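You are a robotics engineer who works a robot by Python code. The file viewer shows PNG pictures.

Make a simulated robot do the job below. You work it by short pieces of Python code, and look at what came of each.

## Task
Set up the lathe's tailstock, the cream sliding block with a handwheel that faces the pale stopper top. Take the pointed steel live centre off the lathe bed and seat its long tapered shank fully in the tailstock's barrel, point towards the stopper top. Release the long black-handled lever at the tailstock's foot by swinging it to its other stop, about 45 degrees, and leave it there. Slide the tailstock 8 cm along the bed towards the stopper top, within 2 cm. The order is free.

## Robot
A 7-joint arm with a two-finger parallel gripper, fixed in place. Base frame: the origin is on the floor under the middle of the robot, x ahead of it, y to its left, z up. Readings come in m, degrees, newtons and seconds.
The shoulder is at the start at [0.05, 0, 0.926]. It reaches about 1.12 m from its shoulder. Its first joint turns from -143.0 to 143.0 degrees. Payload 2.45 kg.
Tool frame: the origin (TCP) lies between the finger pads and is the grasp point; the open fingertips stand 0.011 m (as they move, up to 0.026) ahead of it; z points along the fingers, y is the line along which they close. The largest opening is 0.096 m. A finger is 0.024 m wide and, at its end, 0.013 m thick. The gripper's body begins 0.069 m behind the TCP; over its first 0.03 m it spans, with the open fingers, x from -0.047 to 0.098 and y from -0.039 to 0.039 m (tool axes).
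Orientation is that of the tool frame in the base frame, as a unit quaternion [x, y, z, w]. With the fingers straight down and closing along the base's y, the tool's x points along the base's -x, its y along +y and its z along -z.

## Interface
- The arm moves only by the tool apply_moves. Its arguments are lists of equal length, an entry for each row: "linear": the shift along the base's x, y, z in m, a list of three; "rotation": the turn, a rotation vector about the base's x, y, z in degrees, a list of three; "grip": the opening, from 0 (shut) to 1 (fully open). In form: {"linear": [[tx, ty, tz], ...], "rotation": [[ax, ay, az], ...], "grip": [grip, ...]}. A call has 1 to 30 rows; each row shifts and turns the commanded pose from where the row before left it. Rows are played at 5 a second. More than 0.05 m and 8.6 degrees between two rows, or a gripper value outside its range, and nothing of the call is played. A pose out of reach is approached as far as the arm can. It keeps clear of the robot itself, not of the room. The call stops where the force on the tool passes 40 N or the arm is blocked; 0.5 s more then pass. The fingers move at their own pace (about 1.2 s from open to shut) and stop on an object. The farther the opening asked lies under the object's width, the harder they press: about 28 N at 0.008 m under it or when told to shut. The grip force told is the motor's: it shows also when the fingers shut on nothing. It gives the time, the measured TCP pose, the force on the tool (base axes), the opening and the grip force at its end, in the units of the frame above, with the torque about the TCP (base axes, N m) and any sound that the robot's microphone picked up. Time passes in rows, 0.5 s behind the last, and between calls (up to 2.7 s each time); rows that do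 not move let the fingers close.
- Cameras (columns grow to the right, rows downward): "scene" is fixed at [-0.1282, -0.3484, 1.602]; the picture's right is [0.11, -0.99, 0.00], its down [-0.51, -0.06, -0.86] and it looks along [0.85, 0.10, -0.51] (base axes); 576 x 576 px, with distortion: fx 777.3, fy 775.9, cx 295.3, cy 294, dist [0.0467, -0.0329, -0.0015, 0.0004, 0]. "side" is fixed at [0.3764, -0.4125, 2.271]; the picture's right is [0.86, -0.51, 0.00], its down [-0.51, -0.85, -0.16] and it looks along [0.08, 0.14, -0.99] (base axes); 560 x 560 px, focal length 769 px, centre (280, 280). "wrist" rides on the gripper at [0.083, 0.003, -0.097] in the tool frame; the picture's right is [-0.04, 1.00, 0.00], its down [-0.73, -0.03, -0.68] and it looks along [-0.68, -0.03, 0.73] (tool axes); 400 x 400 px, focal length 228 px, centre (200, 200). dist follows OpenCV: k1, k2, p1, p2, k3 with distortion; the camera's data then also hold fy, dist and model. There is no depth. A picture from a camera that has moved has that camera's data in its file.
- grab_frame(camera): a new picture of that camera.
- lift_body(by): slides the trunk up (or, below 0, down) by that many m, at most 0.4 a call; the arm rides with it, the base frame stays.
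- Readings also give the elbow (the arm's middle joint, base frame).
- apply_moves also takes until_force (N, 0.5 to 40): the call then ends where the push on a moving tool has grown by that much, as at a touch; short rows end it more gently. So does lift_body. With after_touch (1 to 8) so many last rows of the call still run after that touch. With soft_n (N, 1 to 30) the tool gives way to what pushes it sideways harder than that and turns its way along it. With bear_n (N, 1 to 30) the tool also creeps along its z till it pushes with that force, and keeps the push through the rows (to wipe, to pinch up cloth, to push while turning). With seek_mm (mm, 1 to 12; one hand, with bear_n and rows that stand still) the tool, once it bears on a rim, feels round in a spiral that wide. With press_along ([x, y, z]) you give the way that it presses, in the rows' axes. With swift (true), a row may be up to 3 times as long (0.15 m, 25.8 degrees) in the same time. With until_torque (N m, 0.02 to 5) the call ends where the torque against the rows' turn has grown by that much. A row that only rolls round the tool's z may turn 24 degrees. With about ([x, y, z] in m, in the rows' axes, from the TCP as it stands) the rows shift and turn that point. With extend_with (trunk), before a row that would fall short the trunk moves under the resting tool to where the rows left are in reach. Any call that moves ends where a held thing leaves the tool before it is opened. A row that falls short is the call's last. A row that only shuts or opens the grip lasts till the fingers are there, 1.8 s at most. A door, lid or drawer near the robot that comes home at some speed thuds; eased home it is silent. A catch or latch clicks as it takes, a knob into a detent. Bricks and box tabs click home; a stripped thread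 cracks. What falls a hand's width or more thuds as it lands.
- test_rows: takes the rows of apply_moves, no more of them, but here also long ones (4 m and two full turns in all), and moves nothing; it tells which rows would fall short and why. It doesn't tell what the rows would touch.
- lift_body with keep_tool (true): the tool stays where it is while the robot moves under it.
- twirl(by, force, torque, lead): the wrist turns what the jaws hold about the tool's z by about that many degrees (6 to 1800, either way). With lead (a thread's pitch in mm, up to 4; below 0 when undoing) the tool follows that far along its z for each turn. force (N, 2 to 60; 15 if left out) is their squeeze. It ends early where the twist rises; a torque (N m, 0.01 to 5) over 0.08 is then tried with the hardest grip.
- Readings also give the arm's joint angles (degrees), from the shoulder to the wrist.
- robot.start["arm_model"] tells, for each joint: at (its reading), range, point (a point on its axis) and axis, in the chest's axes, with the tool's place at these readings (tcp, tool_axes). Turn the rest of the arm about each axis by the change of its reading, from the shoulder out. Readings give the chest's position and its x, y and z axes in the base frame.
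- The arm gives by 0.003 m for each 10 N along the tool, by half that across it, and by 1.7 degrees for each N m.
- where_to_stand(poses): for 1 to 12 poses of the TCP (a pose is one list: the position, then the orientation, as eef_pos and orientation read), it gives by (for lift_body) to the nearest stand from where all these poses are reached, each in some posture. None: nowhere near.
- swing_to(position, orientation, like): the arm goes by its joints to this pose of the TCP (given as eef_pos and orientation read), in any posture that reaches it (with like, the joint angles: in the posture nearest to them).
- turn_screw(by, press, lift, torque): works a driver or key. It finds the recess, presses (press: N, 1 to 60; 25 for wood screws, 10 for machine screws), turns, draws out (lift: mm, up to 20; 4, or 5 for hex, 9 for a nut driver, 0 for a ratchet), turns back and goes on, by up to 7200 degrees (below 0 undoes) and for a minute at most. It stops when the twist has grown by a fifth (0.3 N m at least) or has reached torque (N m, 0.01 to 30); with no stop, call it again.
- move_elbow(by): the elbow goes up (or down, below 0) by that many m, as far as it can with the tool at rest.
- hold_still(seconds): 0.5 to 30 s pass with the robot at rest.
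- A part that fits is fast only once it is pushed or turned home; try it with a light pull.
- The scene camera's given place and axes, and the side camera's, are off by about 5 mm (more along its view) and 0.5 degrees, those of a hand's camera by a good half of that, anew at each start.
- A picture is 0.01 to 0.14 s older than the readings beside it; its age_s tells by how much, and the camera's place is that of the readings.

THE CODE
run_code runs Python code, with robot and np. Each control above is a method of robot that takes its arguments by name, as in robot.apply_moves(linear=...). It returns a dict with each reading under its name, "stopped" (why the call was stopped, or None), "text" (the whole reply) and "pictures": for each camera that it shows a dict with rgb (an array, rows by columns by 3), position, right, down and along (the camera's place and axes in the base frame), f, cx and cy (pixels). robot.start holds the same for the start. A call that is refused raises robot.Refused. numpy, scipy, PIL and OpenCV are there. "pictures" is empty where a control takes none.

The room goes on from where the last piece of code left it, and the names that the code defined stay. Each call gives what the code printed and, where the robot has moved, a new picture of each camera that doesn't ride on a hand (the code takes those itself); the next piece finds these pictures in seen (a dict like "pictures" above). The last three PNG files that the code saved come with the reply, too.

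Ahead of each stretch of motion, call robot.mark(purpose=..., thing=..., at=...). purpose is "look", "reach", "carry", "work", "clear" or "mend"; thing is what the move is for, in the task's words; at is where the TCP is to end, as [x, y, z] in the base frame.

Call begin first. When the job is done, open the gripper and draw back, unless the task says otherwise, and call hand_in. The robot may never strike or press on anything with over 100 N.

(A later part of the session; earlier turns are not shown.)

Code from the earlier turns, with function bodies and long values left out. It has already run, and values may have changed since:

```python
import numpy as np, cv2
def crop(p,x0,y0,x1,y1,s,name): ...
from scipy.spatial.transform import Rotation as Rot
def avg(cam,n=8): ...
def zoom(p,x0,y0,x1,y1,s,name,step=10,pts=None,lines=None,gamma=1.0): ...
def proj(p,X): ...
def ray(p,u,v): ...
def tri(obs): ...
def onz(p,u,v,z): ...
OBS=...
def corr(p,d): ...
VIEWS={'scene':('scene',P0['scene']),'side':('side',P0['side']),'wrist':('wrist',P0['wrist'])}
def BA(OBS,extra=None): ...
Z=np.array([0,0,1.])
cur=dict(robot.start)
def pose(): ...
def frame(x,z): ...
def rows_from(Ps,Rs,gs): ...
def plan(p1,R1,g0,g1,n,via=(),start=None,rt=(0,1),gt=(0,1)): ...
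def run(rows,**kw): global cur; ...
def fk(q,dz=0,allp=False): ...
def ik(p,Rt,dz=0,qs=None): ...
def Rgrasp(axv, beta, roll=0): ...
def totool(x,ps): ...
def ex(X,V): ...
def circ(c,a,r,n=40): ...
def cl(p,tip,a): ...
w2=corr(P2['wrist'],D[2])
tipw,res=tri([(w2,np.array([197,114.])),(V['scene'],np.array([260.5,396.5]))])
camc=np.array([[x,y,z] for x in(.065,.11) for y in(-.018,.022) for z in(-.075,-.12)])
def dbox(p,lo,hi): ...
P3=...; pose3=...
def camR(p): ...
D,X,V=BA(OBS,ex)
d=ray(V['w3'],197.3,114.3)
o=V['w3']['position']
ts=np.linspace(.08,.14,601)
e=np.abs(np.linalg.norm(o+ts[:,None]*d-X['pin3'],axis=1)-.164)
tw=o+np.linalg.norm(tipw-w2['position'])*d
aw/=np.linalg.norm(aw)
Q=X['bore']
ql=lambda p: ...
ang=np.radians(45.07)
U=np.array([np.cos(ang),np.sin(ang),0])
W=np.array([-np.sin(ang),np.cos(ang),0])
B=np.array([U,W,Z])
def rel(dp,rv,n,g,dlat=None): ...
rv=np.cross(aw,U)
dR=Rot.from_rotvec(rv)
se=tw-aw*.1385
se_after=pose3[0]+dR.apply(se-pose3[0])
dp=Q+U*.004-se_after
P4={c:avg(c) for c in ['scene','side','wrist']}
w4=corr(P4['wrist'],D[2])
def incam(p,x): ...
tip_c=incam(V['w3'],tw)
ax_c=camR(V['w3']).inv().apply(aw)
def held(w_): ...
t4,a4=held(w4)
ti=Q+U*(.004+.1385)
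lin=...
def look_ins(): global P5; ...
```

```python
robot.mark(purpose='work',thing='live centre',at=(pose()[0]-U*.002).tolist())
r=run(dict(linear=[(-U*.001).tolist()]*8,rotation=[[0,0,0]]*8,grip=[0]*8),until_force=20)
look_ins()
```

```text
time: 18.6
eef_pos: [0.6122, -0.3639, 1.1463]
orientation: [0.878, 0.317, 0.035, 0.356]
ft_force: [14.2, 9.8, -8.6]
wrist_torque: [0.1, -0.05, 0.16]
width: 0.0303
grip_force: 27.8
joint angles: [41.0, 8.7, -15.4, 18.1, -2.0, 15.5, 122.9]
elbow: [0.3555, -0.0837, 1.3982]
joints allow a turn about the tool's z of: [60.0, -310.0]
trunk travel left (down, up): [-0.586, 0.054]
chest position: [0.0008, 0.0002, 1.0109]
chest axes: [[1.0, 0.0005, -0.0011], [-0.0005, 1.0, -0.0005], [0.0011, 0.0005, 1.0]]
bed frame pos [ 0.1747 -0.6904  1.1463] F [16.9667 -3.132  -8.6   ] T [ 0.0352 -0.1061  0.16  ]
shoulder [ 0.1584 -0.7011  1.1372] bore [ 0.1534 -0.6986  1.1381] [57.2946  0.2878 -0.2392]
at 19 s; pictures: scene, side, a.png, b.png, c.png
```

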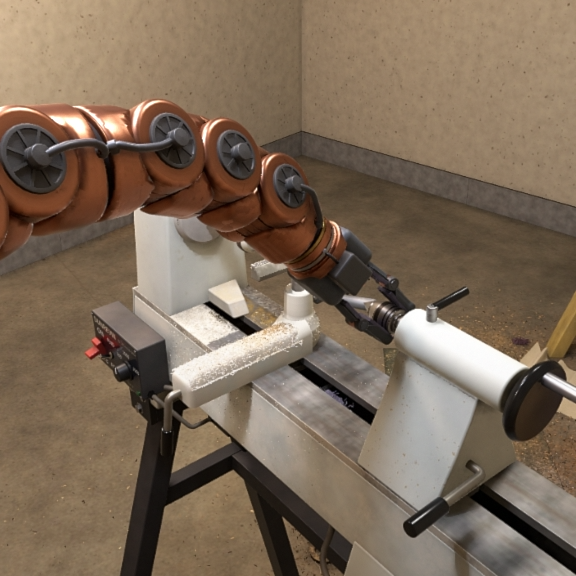

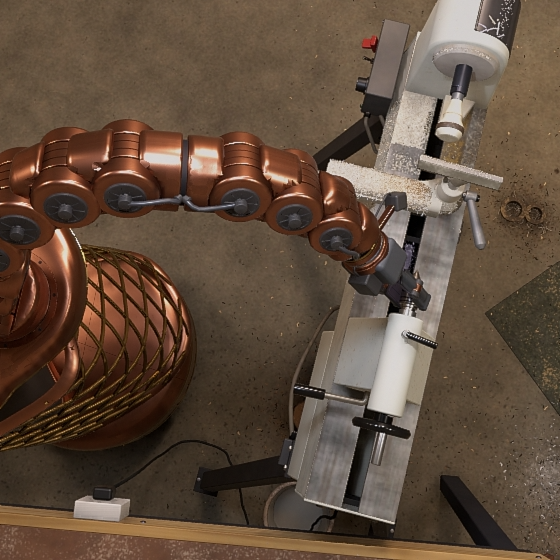

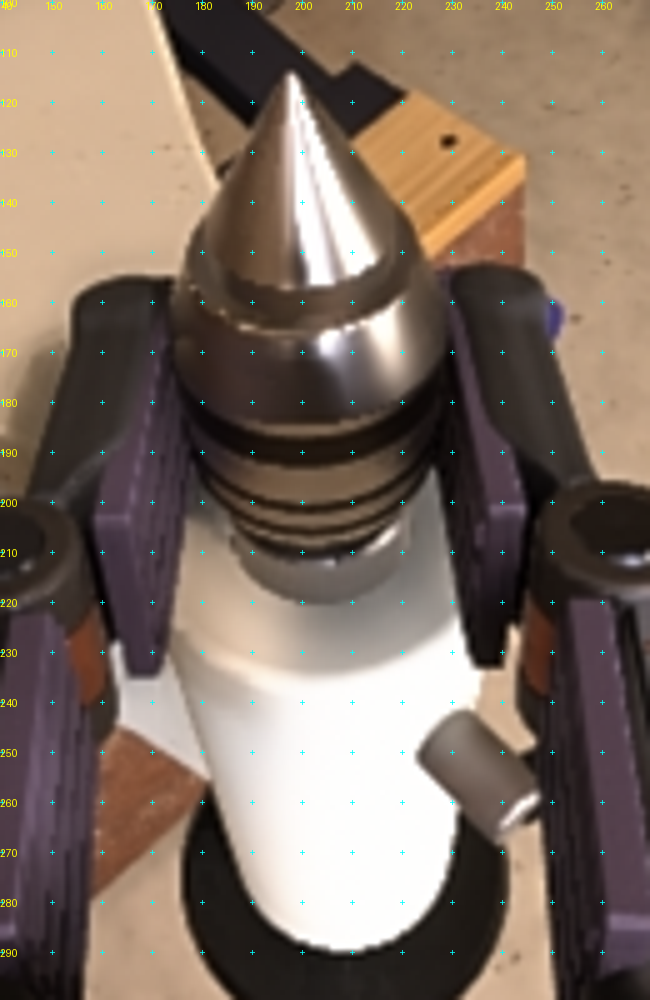

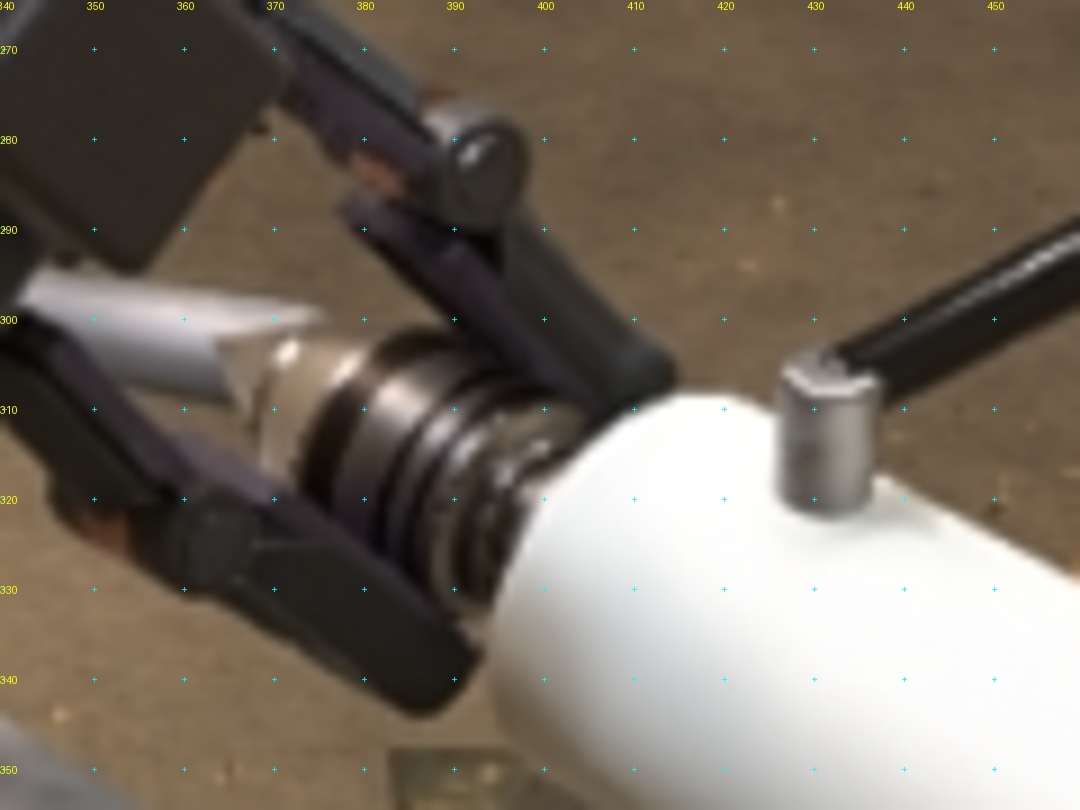

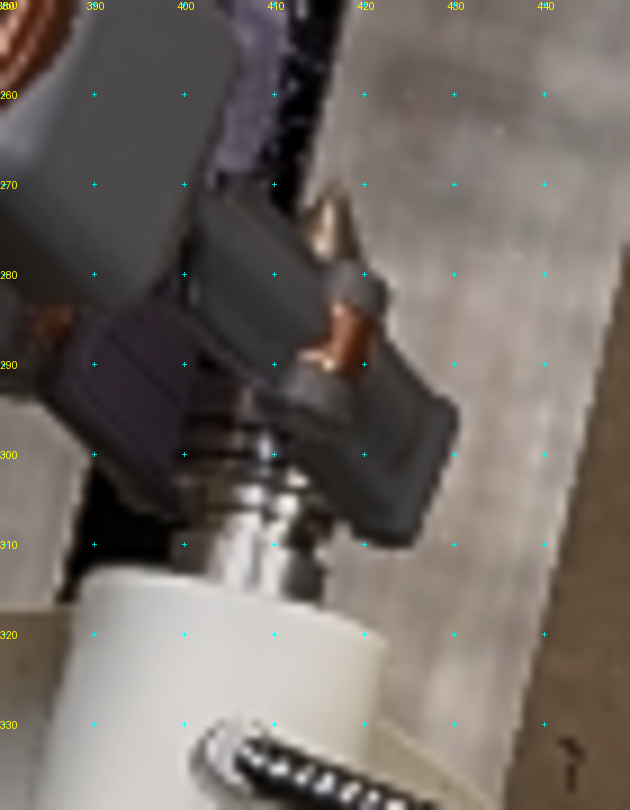

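```python
Pprev=P5
lin=[(U*d).tolist() for d in (.002,.003,.003,.002,.001,0,0)]
r=run(dict(linear=lin,rotation=[[0,0,0]]*7,grip=[0]*7))
look_ins()
for k in X: print(k,B@X[k])
```

```text
time: 20.1
eef_pos: [0.6124, -0.3637, 1.1464]
orientation: [0.879, 0.315, 0.03, 0.357]
ft_force: [-4.3, -7.0, -7.0]
mean force: [-4.68, -6.18, -6.93]
wrist_torque: [-0.15, 0.11, 0.06]
width: 0.0303
grip_force: 27.8
joint angles: [41.2, 8.8, -15.9, 17.8, -2.1, 15.9, 123.6]
elbow: [0.3597, -0.0828, 1.3963]
joints allow a turn about the tool's z of: [50.0, -310.0]
trunk travel left (down, up): [-0.586, 0.054]
chest position: [0.0001, -0.0006, 1.012]
chest axes: [[1.0, -0.0006, 0.0], [0.0006, 1.0, 0.0006], [0.0, -0.0006, 1.0]]
bed frame pos [ 0.175  -0.6904  1.1464] F [-7.9926 -1.8994 -7.    ] T [-0.0281  0.1839  0.06  ]
shoulder [ 0.1577 -0.7004  1.1374] bore [ 0.1534 -0.6986  1.1381] [57.2907 -0.0827 -0.7584]
tip [ 0.2942 -0.6008  1.001 ]
tang [ 0.3148 -0.7632  0.9862]
ts_near_front [ 0.1417 -0.6265  0.986 ]
ts_far_back [ 0.0309 -0.7717  0.9851]
ts_near_back [ 0.031  -0.6275  0.9856]
lock_top [ 0.1138 -0.6976  1.1812]
lock_end [ 0.1062 -0.7421  1.1891]
lever_end [ 0.0045 -0.565   1.0344]
lever_h0 [ 0.0067 -0.6144  1.0344]
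lever_root [ 0.0274 -0.6768  1.036 ]
rest_lever_end [ 0.2927 -0.7996  1.0586]
ts_top_front [ 0.1448 -0.6844  1.1146]
stopper [ 0.4289 -0.6993  1.1383]
rest_far_top [ 0.3892 -0.797   1.124 ]
rest_near_top [ 0.3938 -0.6668  1.1251]
block_c [ 0.5576 -0.6965  1.0037]
slot_c [ 0.5566 -0.6857  0.9842]
post [ 0.3805 -0.734   1.07  ]
ts_far_front [ 0.1413 -0.7742  0.9841]
padR [ 0.3277 -0.6251  1.0483]
pin3 [ 0.171  -0.6992  1.1427]
shend3 [ 0.1969 -0.6988  1.1414]
bore [ 0.1534 -0.6986  1.1381]
at 20 s; pictures: scene, side, a.png, b.png, c.png
```

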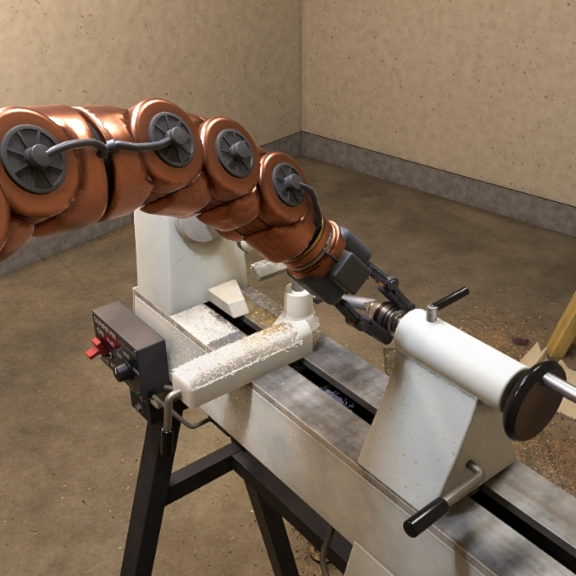

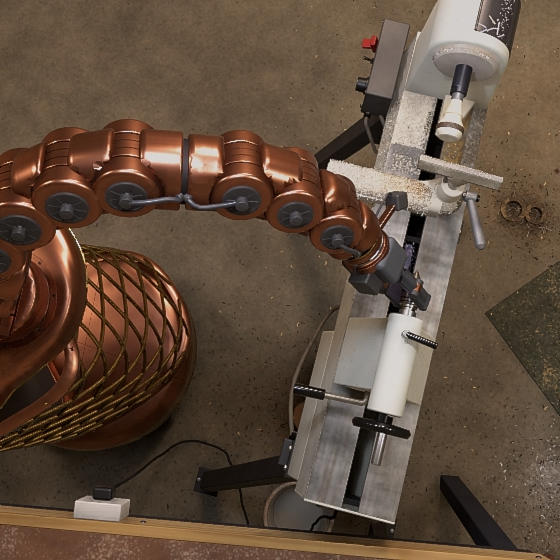

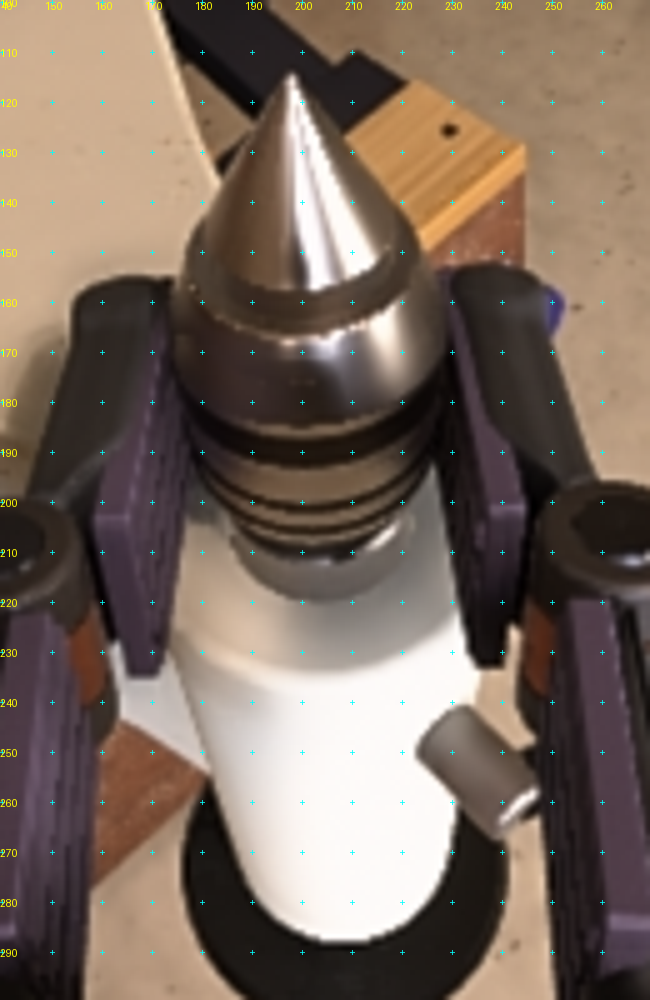

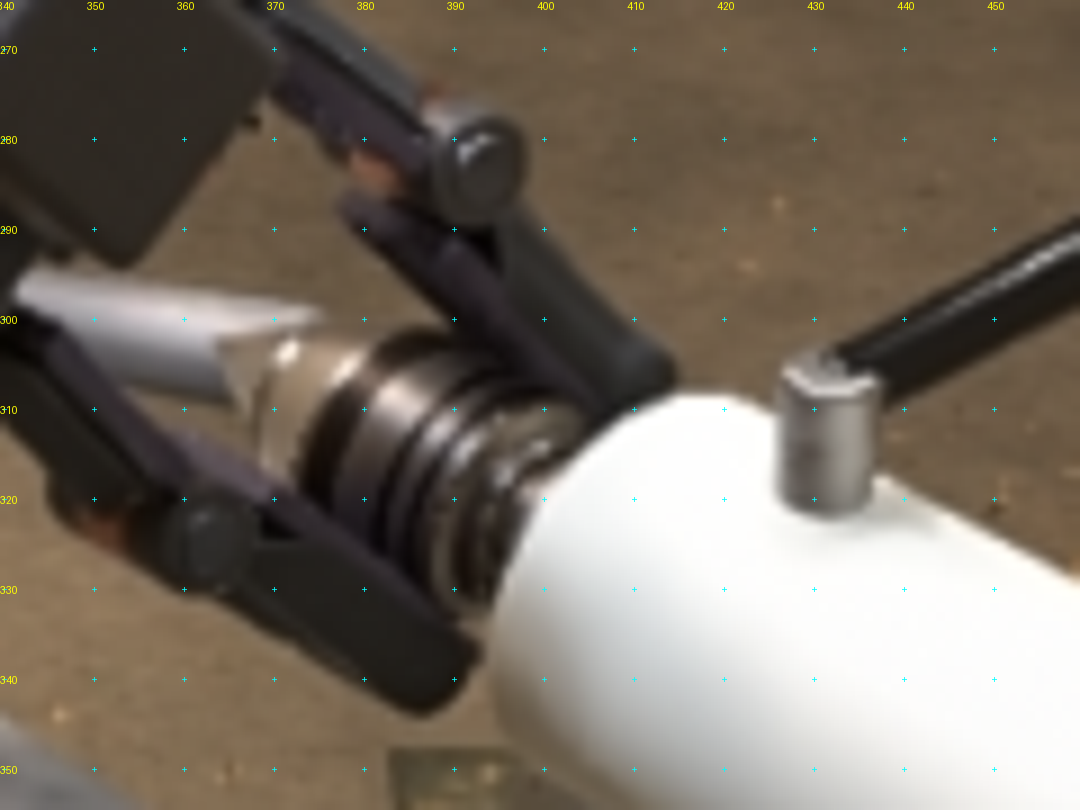

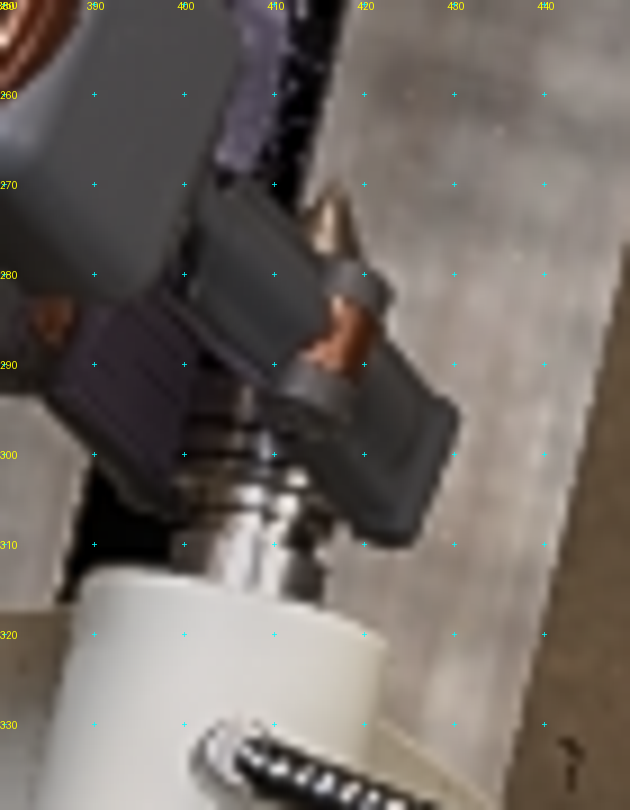

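```python
piv=B.T@np.array([.0055,-.677,1.035])
def Rlev(phi):
    f=np.radians(phi); return frame(W*np.cos(f)-Z*np.sin(f),-W*np.sin(f)-Z*np.cos(f))
RL=Rlev(60); zl=RL.as_matrix()[:,2]; H=B.T@np.array([.0055,-.587,1.0344]); pl=H-zl*.010
p0_,R0_=pose(); z0=R0_.as_matrix()[:,2]
rw=plan(pl,RL,.55,.45,22,via=[p0_-z0*.13,pl-zl*.13],rt=(.1,.98))
print(np.linalg.norm(rw['rotation'],axis=1).max(),np.linalg.norm(rw['linear'],axis=1).max())
def trace(rw,start=None):
    p,R_=start or pose(); out=[]
    for l,r_,g in zip(rw['linear'],rw['rotation'],rw['grip']):
        p=p+l;R_=Rot.from_rotvec(r_,degrees=True)*R_; out.append((p,R_,g))
    return out
def handpts(g):
    h=g*.048; zt=.026-.015*g**2
    f=[[x,sg*(h+y),z] for x in(-.012,.012) for sg in(-1,1) for y,z in[(0,zt),(.013,zt),(0,zt-.015),(0,zt-.03),(.016,zt-.02),(.022,zt-.044),(0,zt-.044)]]
    b=[[x,y,z] for x in(-.047,0,.047) for y in(-.039,0,.039) for z in(-.069,-.12)]
    return np.r_[f,b,camc]
def dcyl(c,s0,s1,w,z,r): return np.hypot(np.maximum(0,np.maximum(s0-c[:,0],c[:,0]-s1)),np.maximum(0,np.hypot(c[:,1]-w,c[:,2]-z)-r)).min()
def dseg(c,a,b,r):
    a=np.array(a);b=np.array(b);t=np.clip((c-a)@(b-a)/((b-a)@(b-a)),0,1);return np.linalg.norm(c-a-t[:,None]*(b-a),axis=1).min()-r
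def clear(rw,lev=0,ds=0,start=None):
    for p,R_,g in trace(rw,start):
        c=(p+R_.apply(handpts(g)))@B.T-[ds,0,0]; L=np.radians(lev)
        side=np.hypot(np.maximum(0,np.maximum(.027-c[:,0],c[:,0]-.145)),np.maximum(0,np.maximum((np.abs(c[:,1]+.699)-.073)*.915+(c[:,2]-.985)*.403,c[:,2]-1.12))).min()
        print(B@p,(np.array([dcyl(c,0,.145,-.699,1.138,.025),dcyl(c,.145,.218,-.699,1.138,.016),dcyl(c,-.03,-.014,-.699,1.138,.045),dseg(c,[.114,-.698,1.178],[.106,-.742,1.189],.007),side,dseg(c,[.007,-.677,1.035],[.0045,-.677+.112*np.cos(L),1.035+.112*np.sin(L)],.009)])*1000).round())
clear(rw)
print(robot.test_rows(**rw)['text'])
sw=[Rot.from_rotvec(U*np.radians(a)) for a in (0,15,30,45,52)]
print(B@(piv+sw[3].apply(pl-piv)))
print(robot.test_rows(**rows_from(np.array([p0_]+[piv+s_.apply(pl-piv) for s_ in sw]),[R0_]+[s_*RL for s_ in sw],[0]*5))['text'])
```

```text
7.345449590833854 0.027189778883973618
[ 0.1755 -0.6892  1.1479] [ 13.   9. 167.  45.  14. 160.]
[ 0.1766 -0.6854  1.152 ] [ 15.   8. 169.  44.  17. 163.]
[ 0.1778 -0.679   1.1581] [ 16.   8. 174.  44.  23. 167.]
[ 0.1781 -0.67    1.1651] [ 18.  10. 174.  42.  31. 170.]
[ 0.1767 -0.6584  1.1718] [ 21.  16. 172.  41.  42. 171.]
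[ 0.1724 -0.6444  1.177 ] [ 27.  26. 166.  42.  54. 170.]
[ 0.1648 -0.6284  1.1795] [ 35.  37. 159.  45.  64. 164.]
[ 0.1534 -0.6111  1.1786] [ 45.  48. 150.  51.  64. 154.]
[ 0.1386 -0.5935  1.1738] [ 53.  60. 140.  60.  72. 139.]
[ 0.121  -0.5766  1.1653] [ 64.  73. 130.  73.  84. 122.]
[ 0.1017 -0.5616  1.1535] [ 75.  88. 123.  88.  94. 102.]
[ 0.0819 -0.5496  1.1393] [ 85. 106. 117. 105. 100.  79.]
[ 0.063  -0.5413  1.1236] [ 94. 121. 114. 123. 102.  58.]
[ 0.046  -0.5373  1.1076] [101. 134. 112. 138. 100.  40.]
[ 0.0319 -0.5374  1.0921] [107. 145. 110. 151.  95.  27.]
[ 0.0212 -0.5413  1.078 ] [111. 153. 108. 161.  87.  14.]
[ 0.0137 -0.548   1.0659] [113. 158. 105. 168.  77.   6.]
[ 0.0091 -0.5562  1.0561] [114. 161. 102. 173.  67.   8.]
[ 0.0067 -0.5646  1.0486] [114. 161.  98. 175.  57.  10.]
[ 0.0057 -0.5718  1.0434] [114. 161.  95. 176.  49.  12.]
[ 0.0055 -0.5766  1.0404] [113. 161.  93. 176.  43.  12.]
[ 0.0055 -0.5783  1.0394] [113. 161.  93. 175.  41.  12.]
would fall short: row 15, 16, 17 (row 15: joint 4 at its end (1 is at the shoulder); short by 0.018 m and 6.0 degrees; the last pose is in reach with the trunk moved by -0.05 m; with extend_with the robot looks for a place from which the rows are in reach)
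[ 0.0055 -0.6103  1.1079]
would fall short: row 1 (row 1: joint 4 at its end (1 is at the shoulder); short by 0.024 m and 9.0 degrees; another posture of the arm reaches the last pose; with extend_with the robot looks for a place from which the rows are in reach)
at 20 s; pictures: scene, side
```

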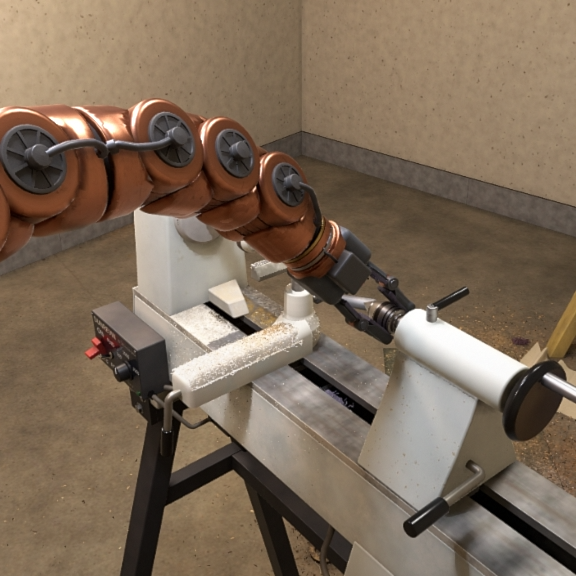

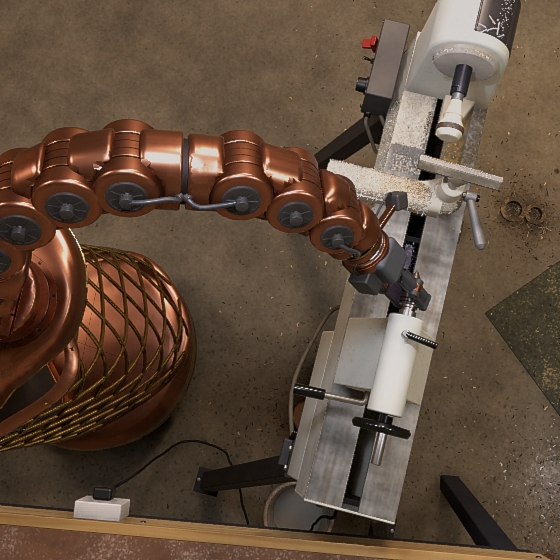

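```python
def cat(*rs): return {k:sum([list(r[k]) for r in rs],[]) for k in rs[0]}
for phi in (52,48,45,40):
    RL=Rlev(phi); zl=RL.as_matrix()[:,2]; pl=H-zl*.010
    rw=plan(pl,RL,.55,.45,21,via=[p0_-z0*.11,pl+Z*.15+W*.04,pl+Z*.06+W*.02],rt=(.1,.95))
    sw=[Rot.from_rotvec(U*np.radians(a)) for a in (0,15,30,45,50)]
    sw2=[Rot.from_rotvec(U*np.radians(a*(phi-10)/45)) for a in (0,15,30,45,50)]
    r2=rows_from(np.array([piv+s_.apply(H-piv)-s2.apply(zl)*.01 for s_,s2 in zip(sw,sw2)]),[s2*RL for s2 in sw2],[0]*4)
    print(phi,np.linalg.norm(rw['rotation'],axis=1).max(),robot.test_rows(**cat(rw,r2))['text'])
    if phi==48: clear(rw); clear(r2,start=(pl,RL))
```

```text
52 7.939612464427072 every row is in reach
48 7.951247577173063 every row is in reach
[ 0.1755 -0.6889  1.1482] [ 14.   9. 167.  45.  15. 160.]
[ 0.1767 -0.6843  1.1533] [ 15.   9. 170.  44.  18. 164.]
[ 0.1771 -0.6766  1.1609] [ 15.   9. 174.  43.  25. 168.]
[ 0.175  -0.6662  1.1696] [ 17.  14. 171.  38.  34. 170.]
[ 0.1689 -0.6533  1.178 ] [ 22.  23. 164.  36.  47. 168.]
[ 0.1578 -0.6386  1.1845] [ 32.  35. 152.  35.  61. 163.]
[ 0.1415 -0.623   1.1878] [ 39.  47. 137.  37.  64. 152.]
[ 0.1212 -0.6076  1.187 ] [ 47.  56. 121.  44.  68. 138.]
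[ 0.0985 -0.5935  1.1817] [ 55.  68. 105.  57.  73. 122.]
[ 0.0757 -0.5818  1.172 ] [ 61.  83.  92.  72.  81. 102.]
[ 0.0548 -0.573   1.1586] [64. 99. 84. 88. 84. 81.]
[ 0.0374 -0.5675  1.1425] [ 67. 115.  80. 104.  83.  63.]
[ 0.0243 -0.565   1.1249] [ 72. 127.  76. 119.  80.  47.]
[ 0.0153 -0.5651  1.1072] [ 78. 134.  77. 132.  74.  35.]
[ 0.0099 -0.567   1.0905] [ 86. 141.  81. 144.  67.  22.]
[ 0.0072 -0.5698  1.0755] [ 94. 147.  84. 154.  60.  14.]
[ 0.006  -0.5729  1.0631] [101. 152.  87. 156.  53.  12.]
[ 0.0056 -0.5757  1.0534] [107. 157.  90. 156.  47.  12.]
[ 0.0055 -0.5778  1.0465] [112. 160.  92. 157.  43.  12.]
[ 0.0055 -0.5791  1.0424] [114. 160.  94. 157.  41.  12.]
[ 0.0055 -0.5796  1.0411] [115. 160.  95. 158.  40.  12.]
[ 0.0055 -0.5841  1.0659] [ 92. 142.  72. 131.  43.  -6.]
[ 0.0055 -0.5949  1.0887] [ 68. 127.  48. 104.  44.  16.]
[ 0.0055 -0.6112  1.1081] [ 46. 114.  26.  80.  40.  36.]
[ 0.0055 -0.6177  1.1135] [ 39. 111.  19.  74.  37.  42.]
45 7.967870980468492 every row is in reach
40 8.010483227182386 every row is in reach
at 20 s; pictures: scene, side
```

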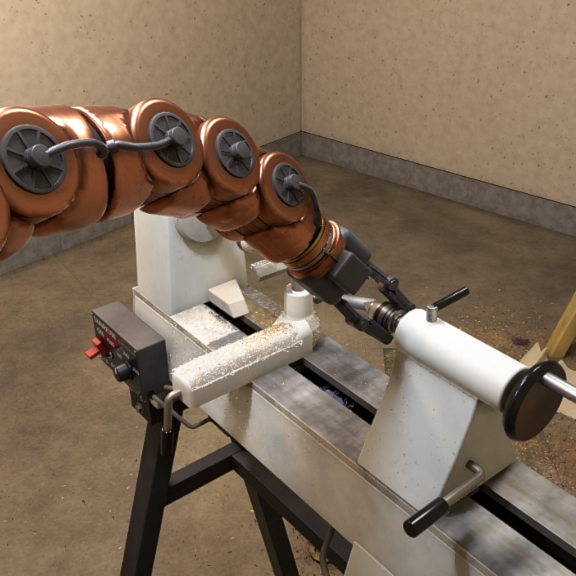

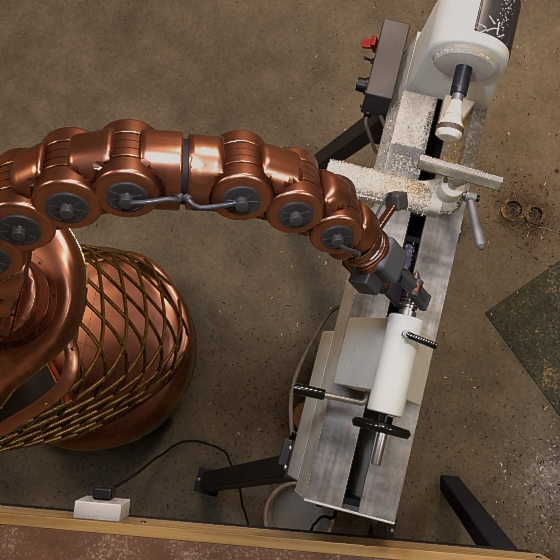

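```python
PHI=52; RL=Rlev(PHI); zl=RL.as_matrix()[:,2]; pl=H-zl*.010
robot.mark(purpose='clear',thing='live centre',at=pose()[0].tolist())
run(dict(linear=[(-U*.003-Z*.0015-W*.0005).tolist(),[0,0,0]],rotation=[[0,0,0]]*2,grip=[0,.55]))
p0_,R0_=pose(); z0=R0_.as_matrix()[:,2]
rw=plan(pl,RL,.55,.45,22,via=[p0_-z0*.13,pl+Z*.15+W*.04,pl+Z*.06+W*.02],rt=(.13,.95))
t=robot.test_rows(**rw)['text']; print(t)
if t.startswith('every') and cur['width']>.045:
    robot.mark(purpose='reach',thing='long black-handled lever',at=pl.tolist())
    run(rw); print('target',B@pl,RL.as_quat())
    P6={c:avg(c) for c in ['scene','side','wrist']}
    zoom(P6['wrist'],60,60,360,330,3,'a.png',step=20,pts=proj(corr(P6['wrist'],D[2]),[X['lever_end'],X['lever_h0'],X['lever_root']]))
    zoom(P6['scene'],320,400,530,576,5,'b.png')
```

```text
time: 21.0
eef_pos: [0.6135, -0.3622, 1.1466]
orientation: [0.881, 0.313, 0.034, 0.354]
ft_force: [0.2, 0.4, 0.5]
wrist_torque: [-0.01, 0.0, -0.02]
width: 0.0532
grip_force: 0.0
joint angles: [41.1, 8.8, -15.5, 17.8, -1.9, 15.8, 123.5]
elbow: [0.3548, -0.0832, 1.3964]
joints allow a turn about the tool's z of: [50.0, -310.0]
trunk travel left (down, up): [-0.586, 0.054]
chest position: [0.0002, -0.0001, 1.012]
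chest axes: [[1.0, 0.0004, 0.0], [-0.0004, 1.0, 0.0], [0.0, 0.0, 1.0]]
bed frame pos [ 0.1769 -0.6901  1.1466] F [0.4244 0.1409 0.5   ] T [-0.0071  0.0071 -0.02  ]
every row is in reach
time: 25.7
eef_pos: [0.4132, -0.4066, 1.0388]
orientation: [0.344, 0.831, -0.167, 0.404]
ft_force: [-0.1, -0.5, -0.2]
wrist_torque: [-0.02, 0.02, 0.0]
width: 0.0439
grip_force: 0.0
joint angles: [50.9, 2.8, -18.1, 35.6, -37.7, -12.0, 61.5]
elbow: [0.2597, -0.1072, 1.3626]
joints allow a turn about the tool's z of: [270.0, -260.0]
trunk travel left (down, up): [-0.586, 0.054]
chest position: [0.0002, -0.0001, 1.0118]
chest axes: [[1.0, 0.0, 0.0], [0.0, 1.0, 0.0], [0.0, 0.0, 1.0]]
bed frame pos [ 0.004  -0.5797  1.0388] F [-0.4246 -0.2823 -0.2   ] T [0.     0.0283 0.    ]
target [ 0.0055 -0.5791  1.0406] [ 0.3434  0.8306 -0.1675  0.4051]
at 26 s; pictures: scene, side, a.png, b.png
```

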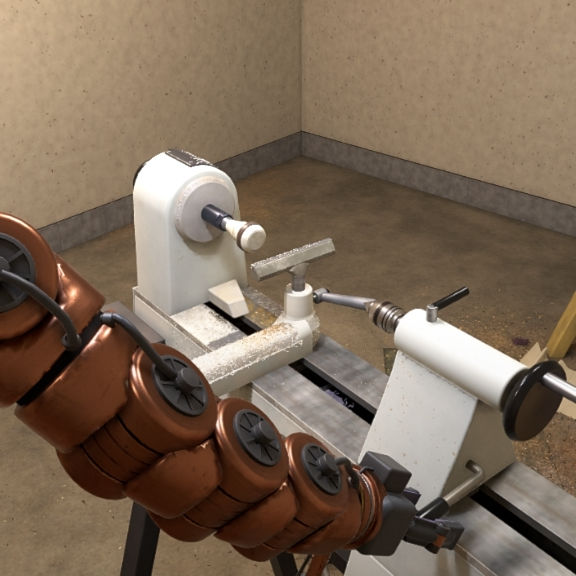

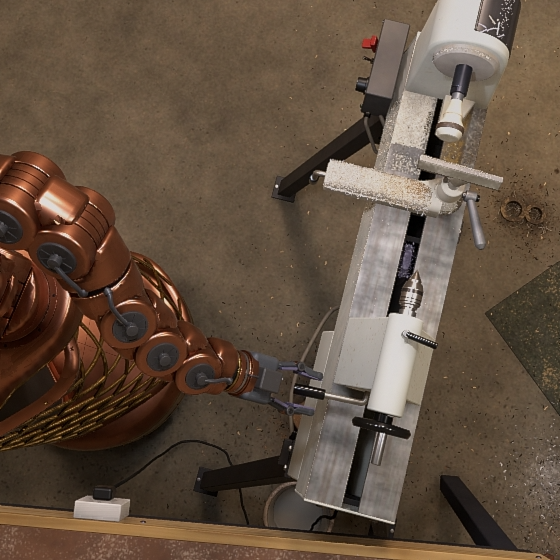

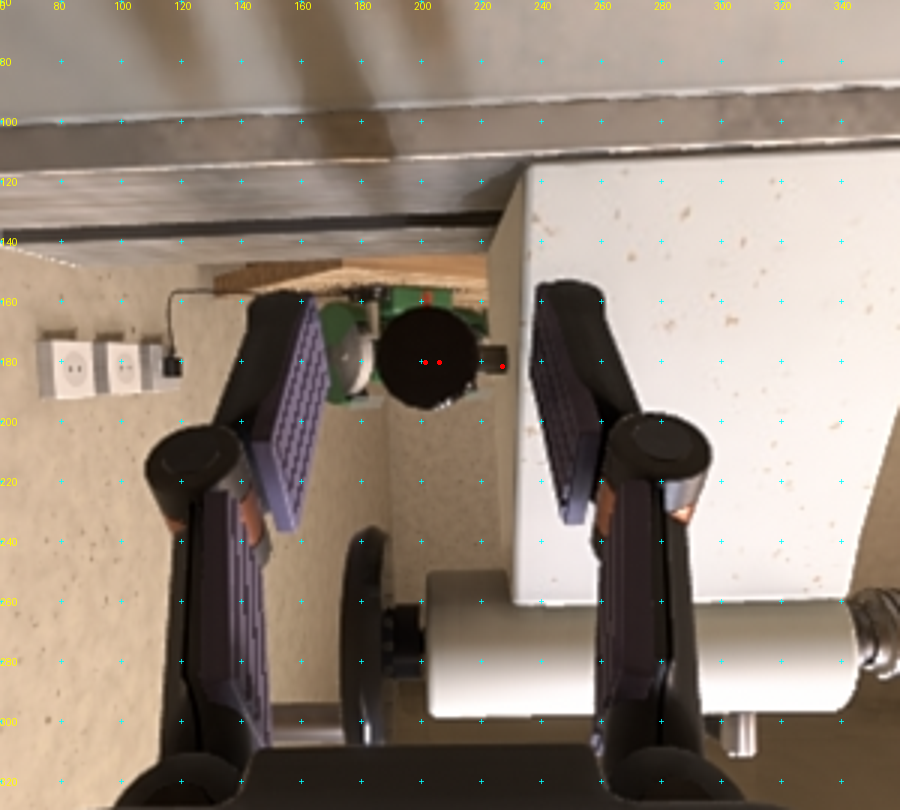

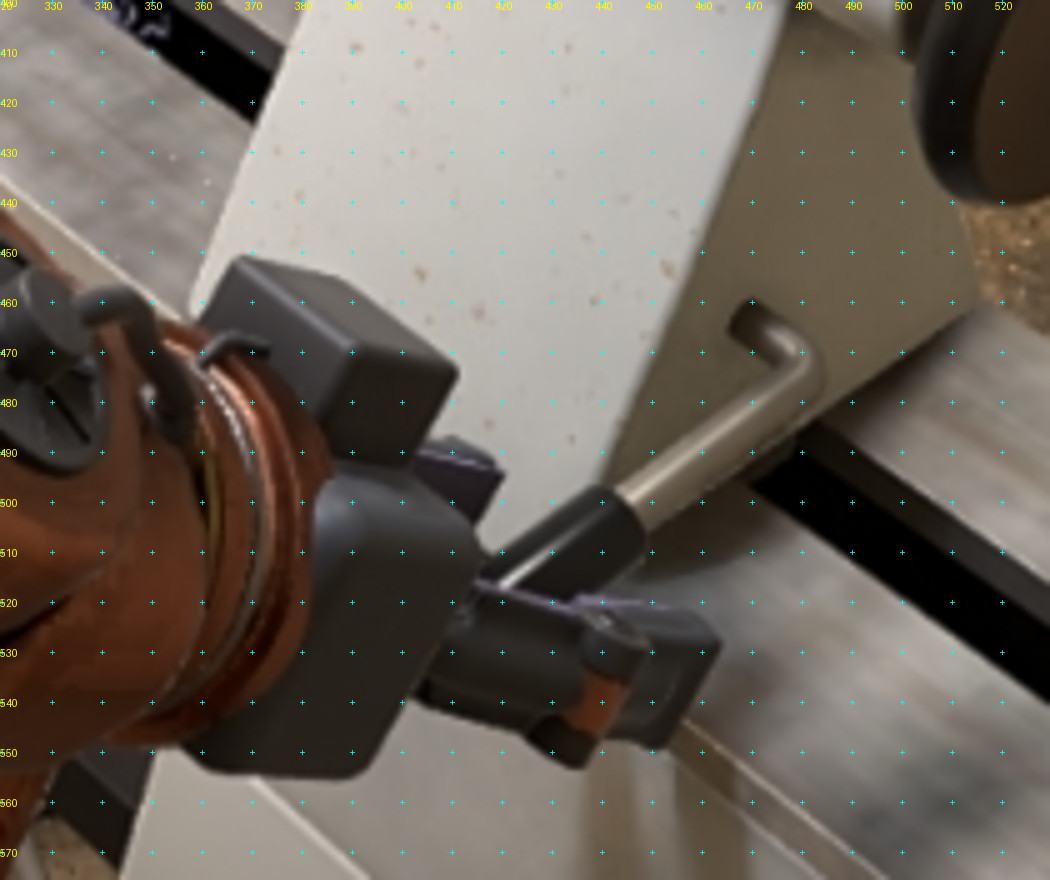

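```python
root,res=tri([(V['scene'],np.array([468.5,463])),(V['side'],np.array([366.7,390.5])),(V['wrist'],np.array([115.5,151.5])),(corr(P6['wrist'],D[2]),np.array([228.5,179.5]))]); print(B@root,res)
pv=B@root; pv[0]=.005; piv=B.T@pv
p6,R6=pose()
def arc(angs,p,R_):
    sw=[Rot.from_rotvec(U*np.radians(a)) for a in angs]
    return rows_from(np.array([piv+s_.apply(p-piv) for s_ in sw]),[s_*R_ for s_ in sw],[0]*(len(angs)-1))
rw=arc(np.cumsum([0,1,2]+[3]*12+[2]),p6,R6)
print(robot.test_rows(**arc([0,15,30,45,50],p6,R6))['text'])
if abs(pv[1]+.677)<.006:
    robot.mark(purpose='work',thing='long black-handled lever',at=(piv+Rot.from_rotvec(U*np.radians(45)).apply(p6-piv)).tolist())
    run(dict(linear=[[0,0,0]],rotation=[[0,0,0]],grip=[0]))
    run(rw,until_force=25)
    def levang():
        a=B@(pose()[0]-piv);b=B@(p6-piv); return np.degrees(np.arctan2(a[2],a[1])-np.arctan2(b[2],b[1]))
    print('swung',levang())
    P7={c:avg(c) for c in ['scene','side','wrist']}
    zoom(P7['wrist'],60,60,360,330,3,'a.png',step=20)
    zoom(P7['scene'],340,300,576,540,4,'b.png')
```

```text
[ 0.0288 -0.678   1.0337] [array([-0.9,  0.8]), array([-0.2,  0.4]), array([-0.1,  0.9]), array([-0.4, -0.1])]
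every row is in reach
time: 26.7
eef_pos: [0.4149, -0.405, 1.0391]
orientation: [0.34, 0.832, -0.165, 0.405]
ft_force: [2.5, 2.3, 1.0]
mean force: [0.87, 1.14, -0.28]
wrist_torque: [-0.02, 0.05, 0.41]
width: 0.0179
grip_force: 27.5
joint angles: [51.2, 2.8, -18.0, 35.6, -38.3, -12.2, 61.4]
elbow: [0.2627, -0.1032, 1.3635]
joints allow a turn about the tool's z of: [270.0, -260.0]
trunk travel left (down, up): [-0.586, 0.054]
chest position: [-0.0005, -0.0003, 1.0115]
chest axes: [[1.0, 0.0003, -0.0001], [-0.0003, 1.0, -0.0001], [0.0001, 0.0001, 1.0]]
bed frame pos [ 0.0063 -0.5798  1.0391] F [ 3.3939 -0.1456  1.    ] T [0.0213 0.0495 0.41  ]
time: 30.3
eef_pos: [0.4323, -0.4251, 1.1]
orientation: [0.379, 0.921, -0.028, 0.091]
ft_force: [2.4, -0.3, -3.5]
wrist_torque: [0.19, -0.28, 0.2]
width: 0.0179
grip_force: 28.3
joint angles: [6.2, 5.2, 28.4, 13.8, -54.9, 27.9, 10.0]
elbow: [0.2042, -0.262, 1.381]
joints allow a turn about the tool's z of: [160.0, -180.0]
trunk travel left (down, up): [-0.586, 0.054]
chest position: [0.001, 0.0009, 1.0093]
chest axes: [[1.0, -0.0004, -0.0004], [0.0004, 1.0, 0.0002], [0.0004, -0.0002, 1.0]]
bed frame pos [ 0.0044 -0.6063  1.1   ] F [ 1.4826 -1.911  -3.5   ] T [-0.064  -0.3323  0.2   ]
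swung 39.77781861953106
at 30 s; pictures: scene, side, a.png, b.png
```

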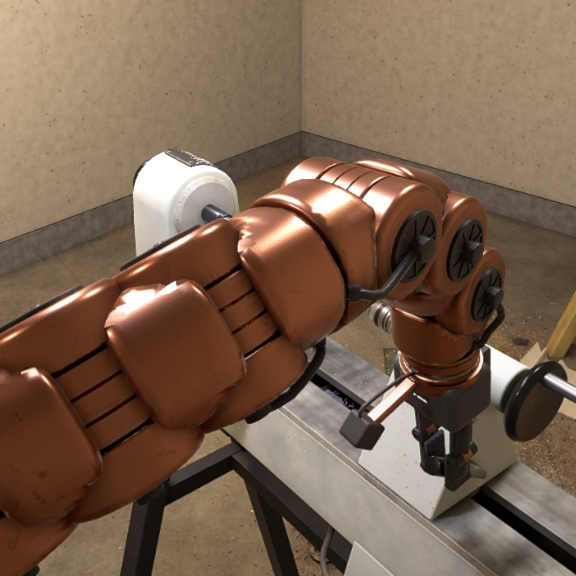

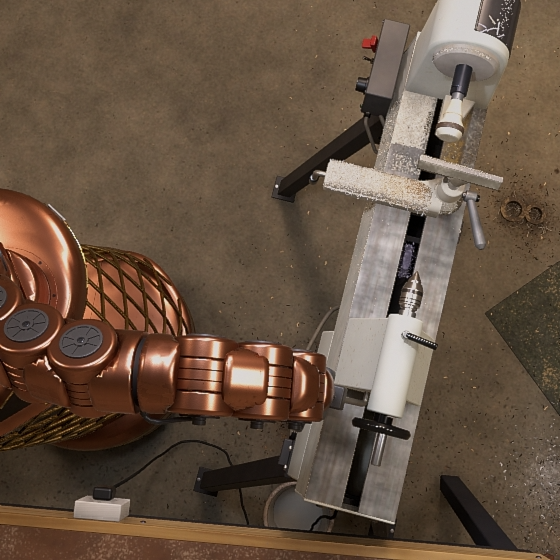

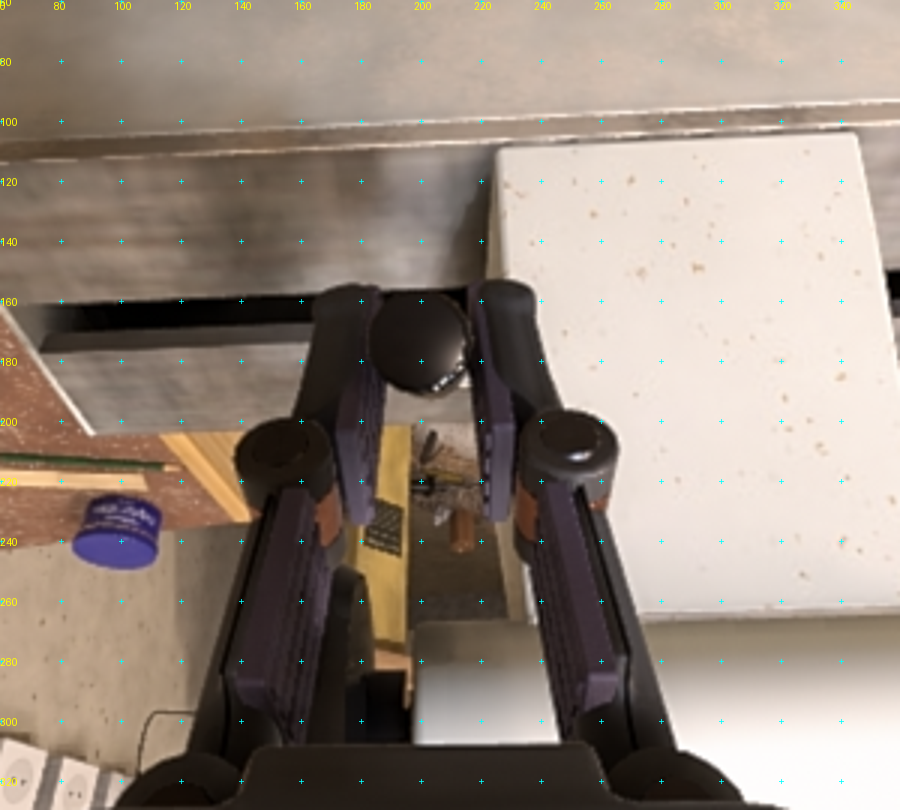

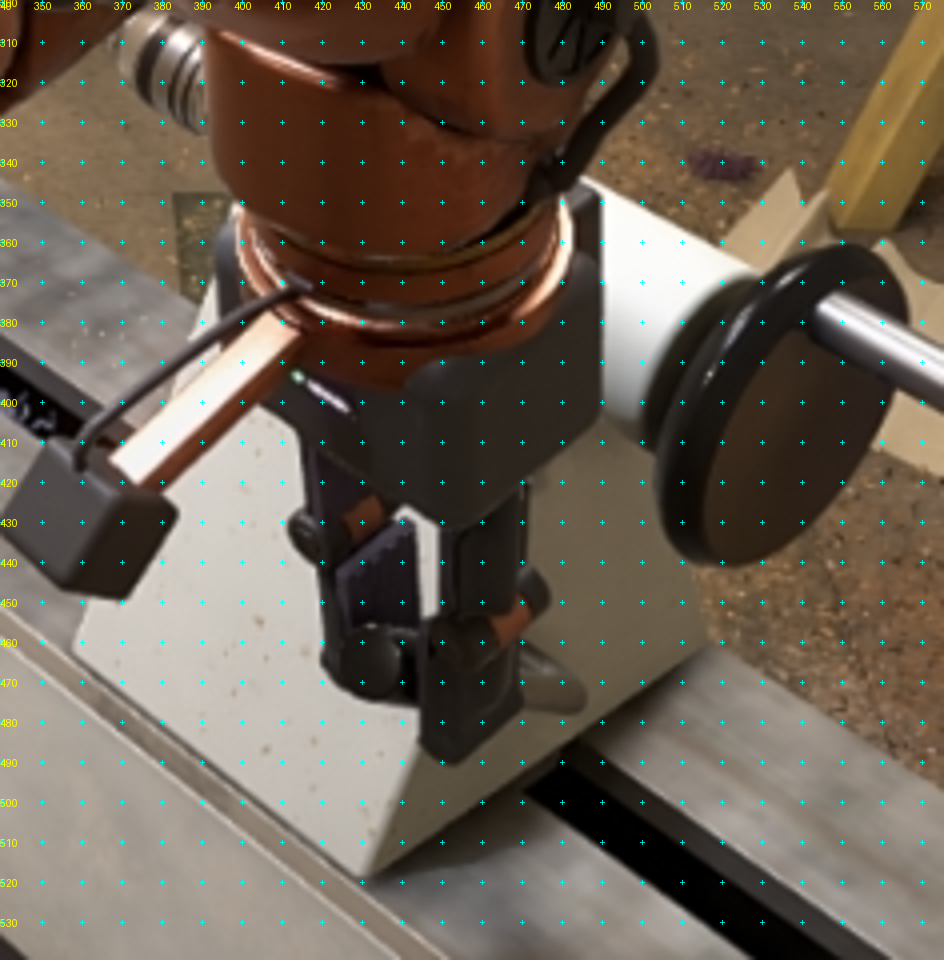

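```python
p7,R7=pose(); h7=p7+R7.apply([0,0,.012]); an=np.arange(0,14,1.)
Rs=[Rot.from_rotvec(U*np.radians(a*.5))*R7 for a in an]
Ps=np.array([piv+Rot.from_rotvec(U*np.radians(a)).apply(h7-piv)-R_.apply([0,0,.012]) for a,R_ in zip(an,Rs)])
rw=rows_from(Ps,Rs,[0]*(len(an)-1))
run(rw,until_force=9); print('swung',levang())
P7={c:avg(c) for c in ['scene','side','wrist']}
zoom(P7['wrist'],140,120,280,240,6,'a.png',step=10)
zoom(P7['scene'],390,380,530,530,6,'b.png',gamma=.7)
```

```text
time: 32.8
eef_pos: [0.4384, -0.4306, 1.1091]
orientation: [0.377, 0.924, -0.016, 0.055]
ft_force: [3.1, 0.2, -5.0]
wrist_torque: [0.22, -0.01, 0.26]
width: 0.0179
grip_force: 28.1
joint angles: [2.1, 7.7, 27.5, 9.7, -49.4, 30.9, 2.0]
elbow: [0.2453, -0.2595, 1.3793]
joints allow a turn about the tool's z of: [190.0, -170.0]
trunk travel left (down, up): [-0.585, 0.055]
chest position: [0.0011, 0.0009, 1.0093]
chest axes: [[1.0, 0.0, -0.0003], [0.0, 1.0, 0.0002], [0.0003, -0.0002, 1.0]]
stopped in row 10: the force on the tool changed by as much as was asked; the commanded pose now lies on the row's line, as far along as the tool got
bed frame pos [ 0.0048 -0.6145  1.1091] F [ 2.3309 -2.0535 -5.    ] T [ 0.1483 -0.1628  0.26  ]
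swung 46.91715743398344
at 33 s; pictures: scene, side, a.png, b.png
```

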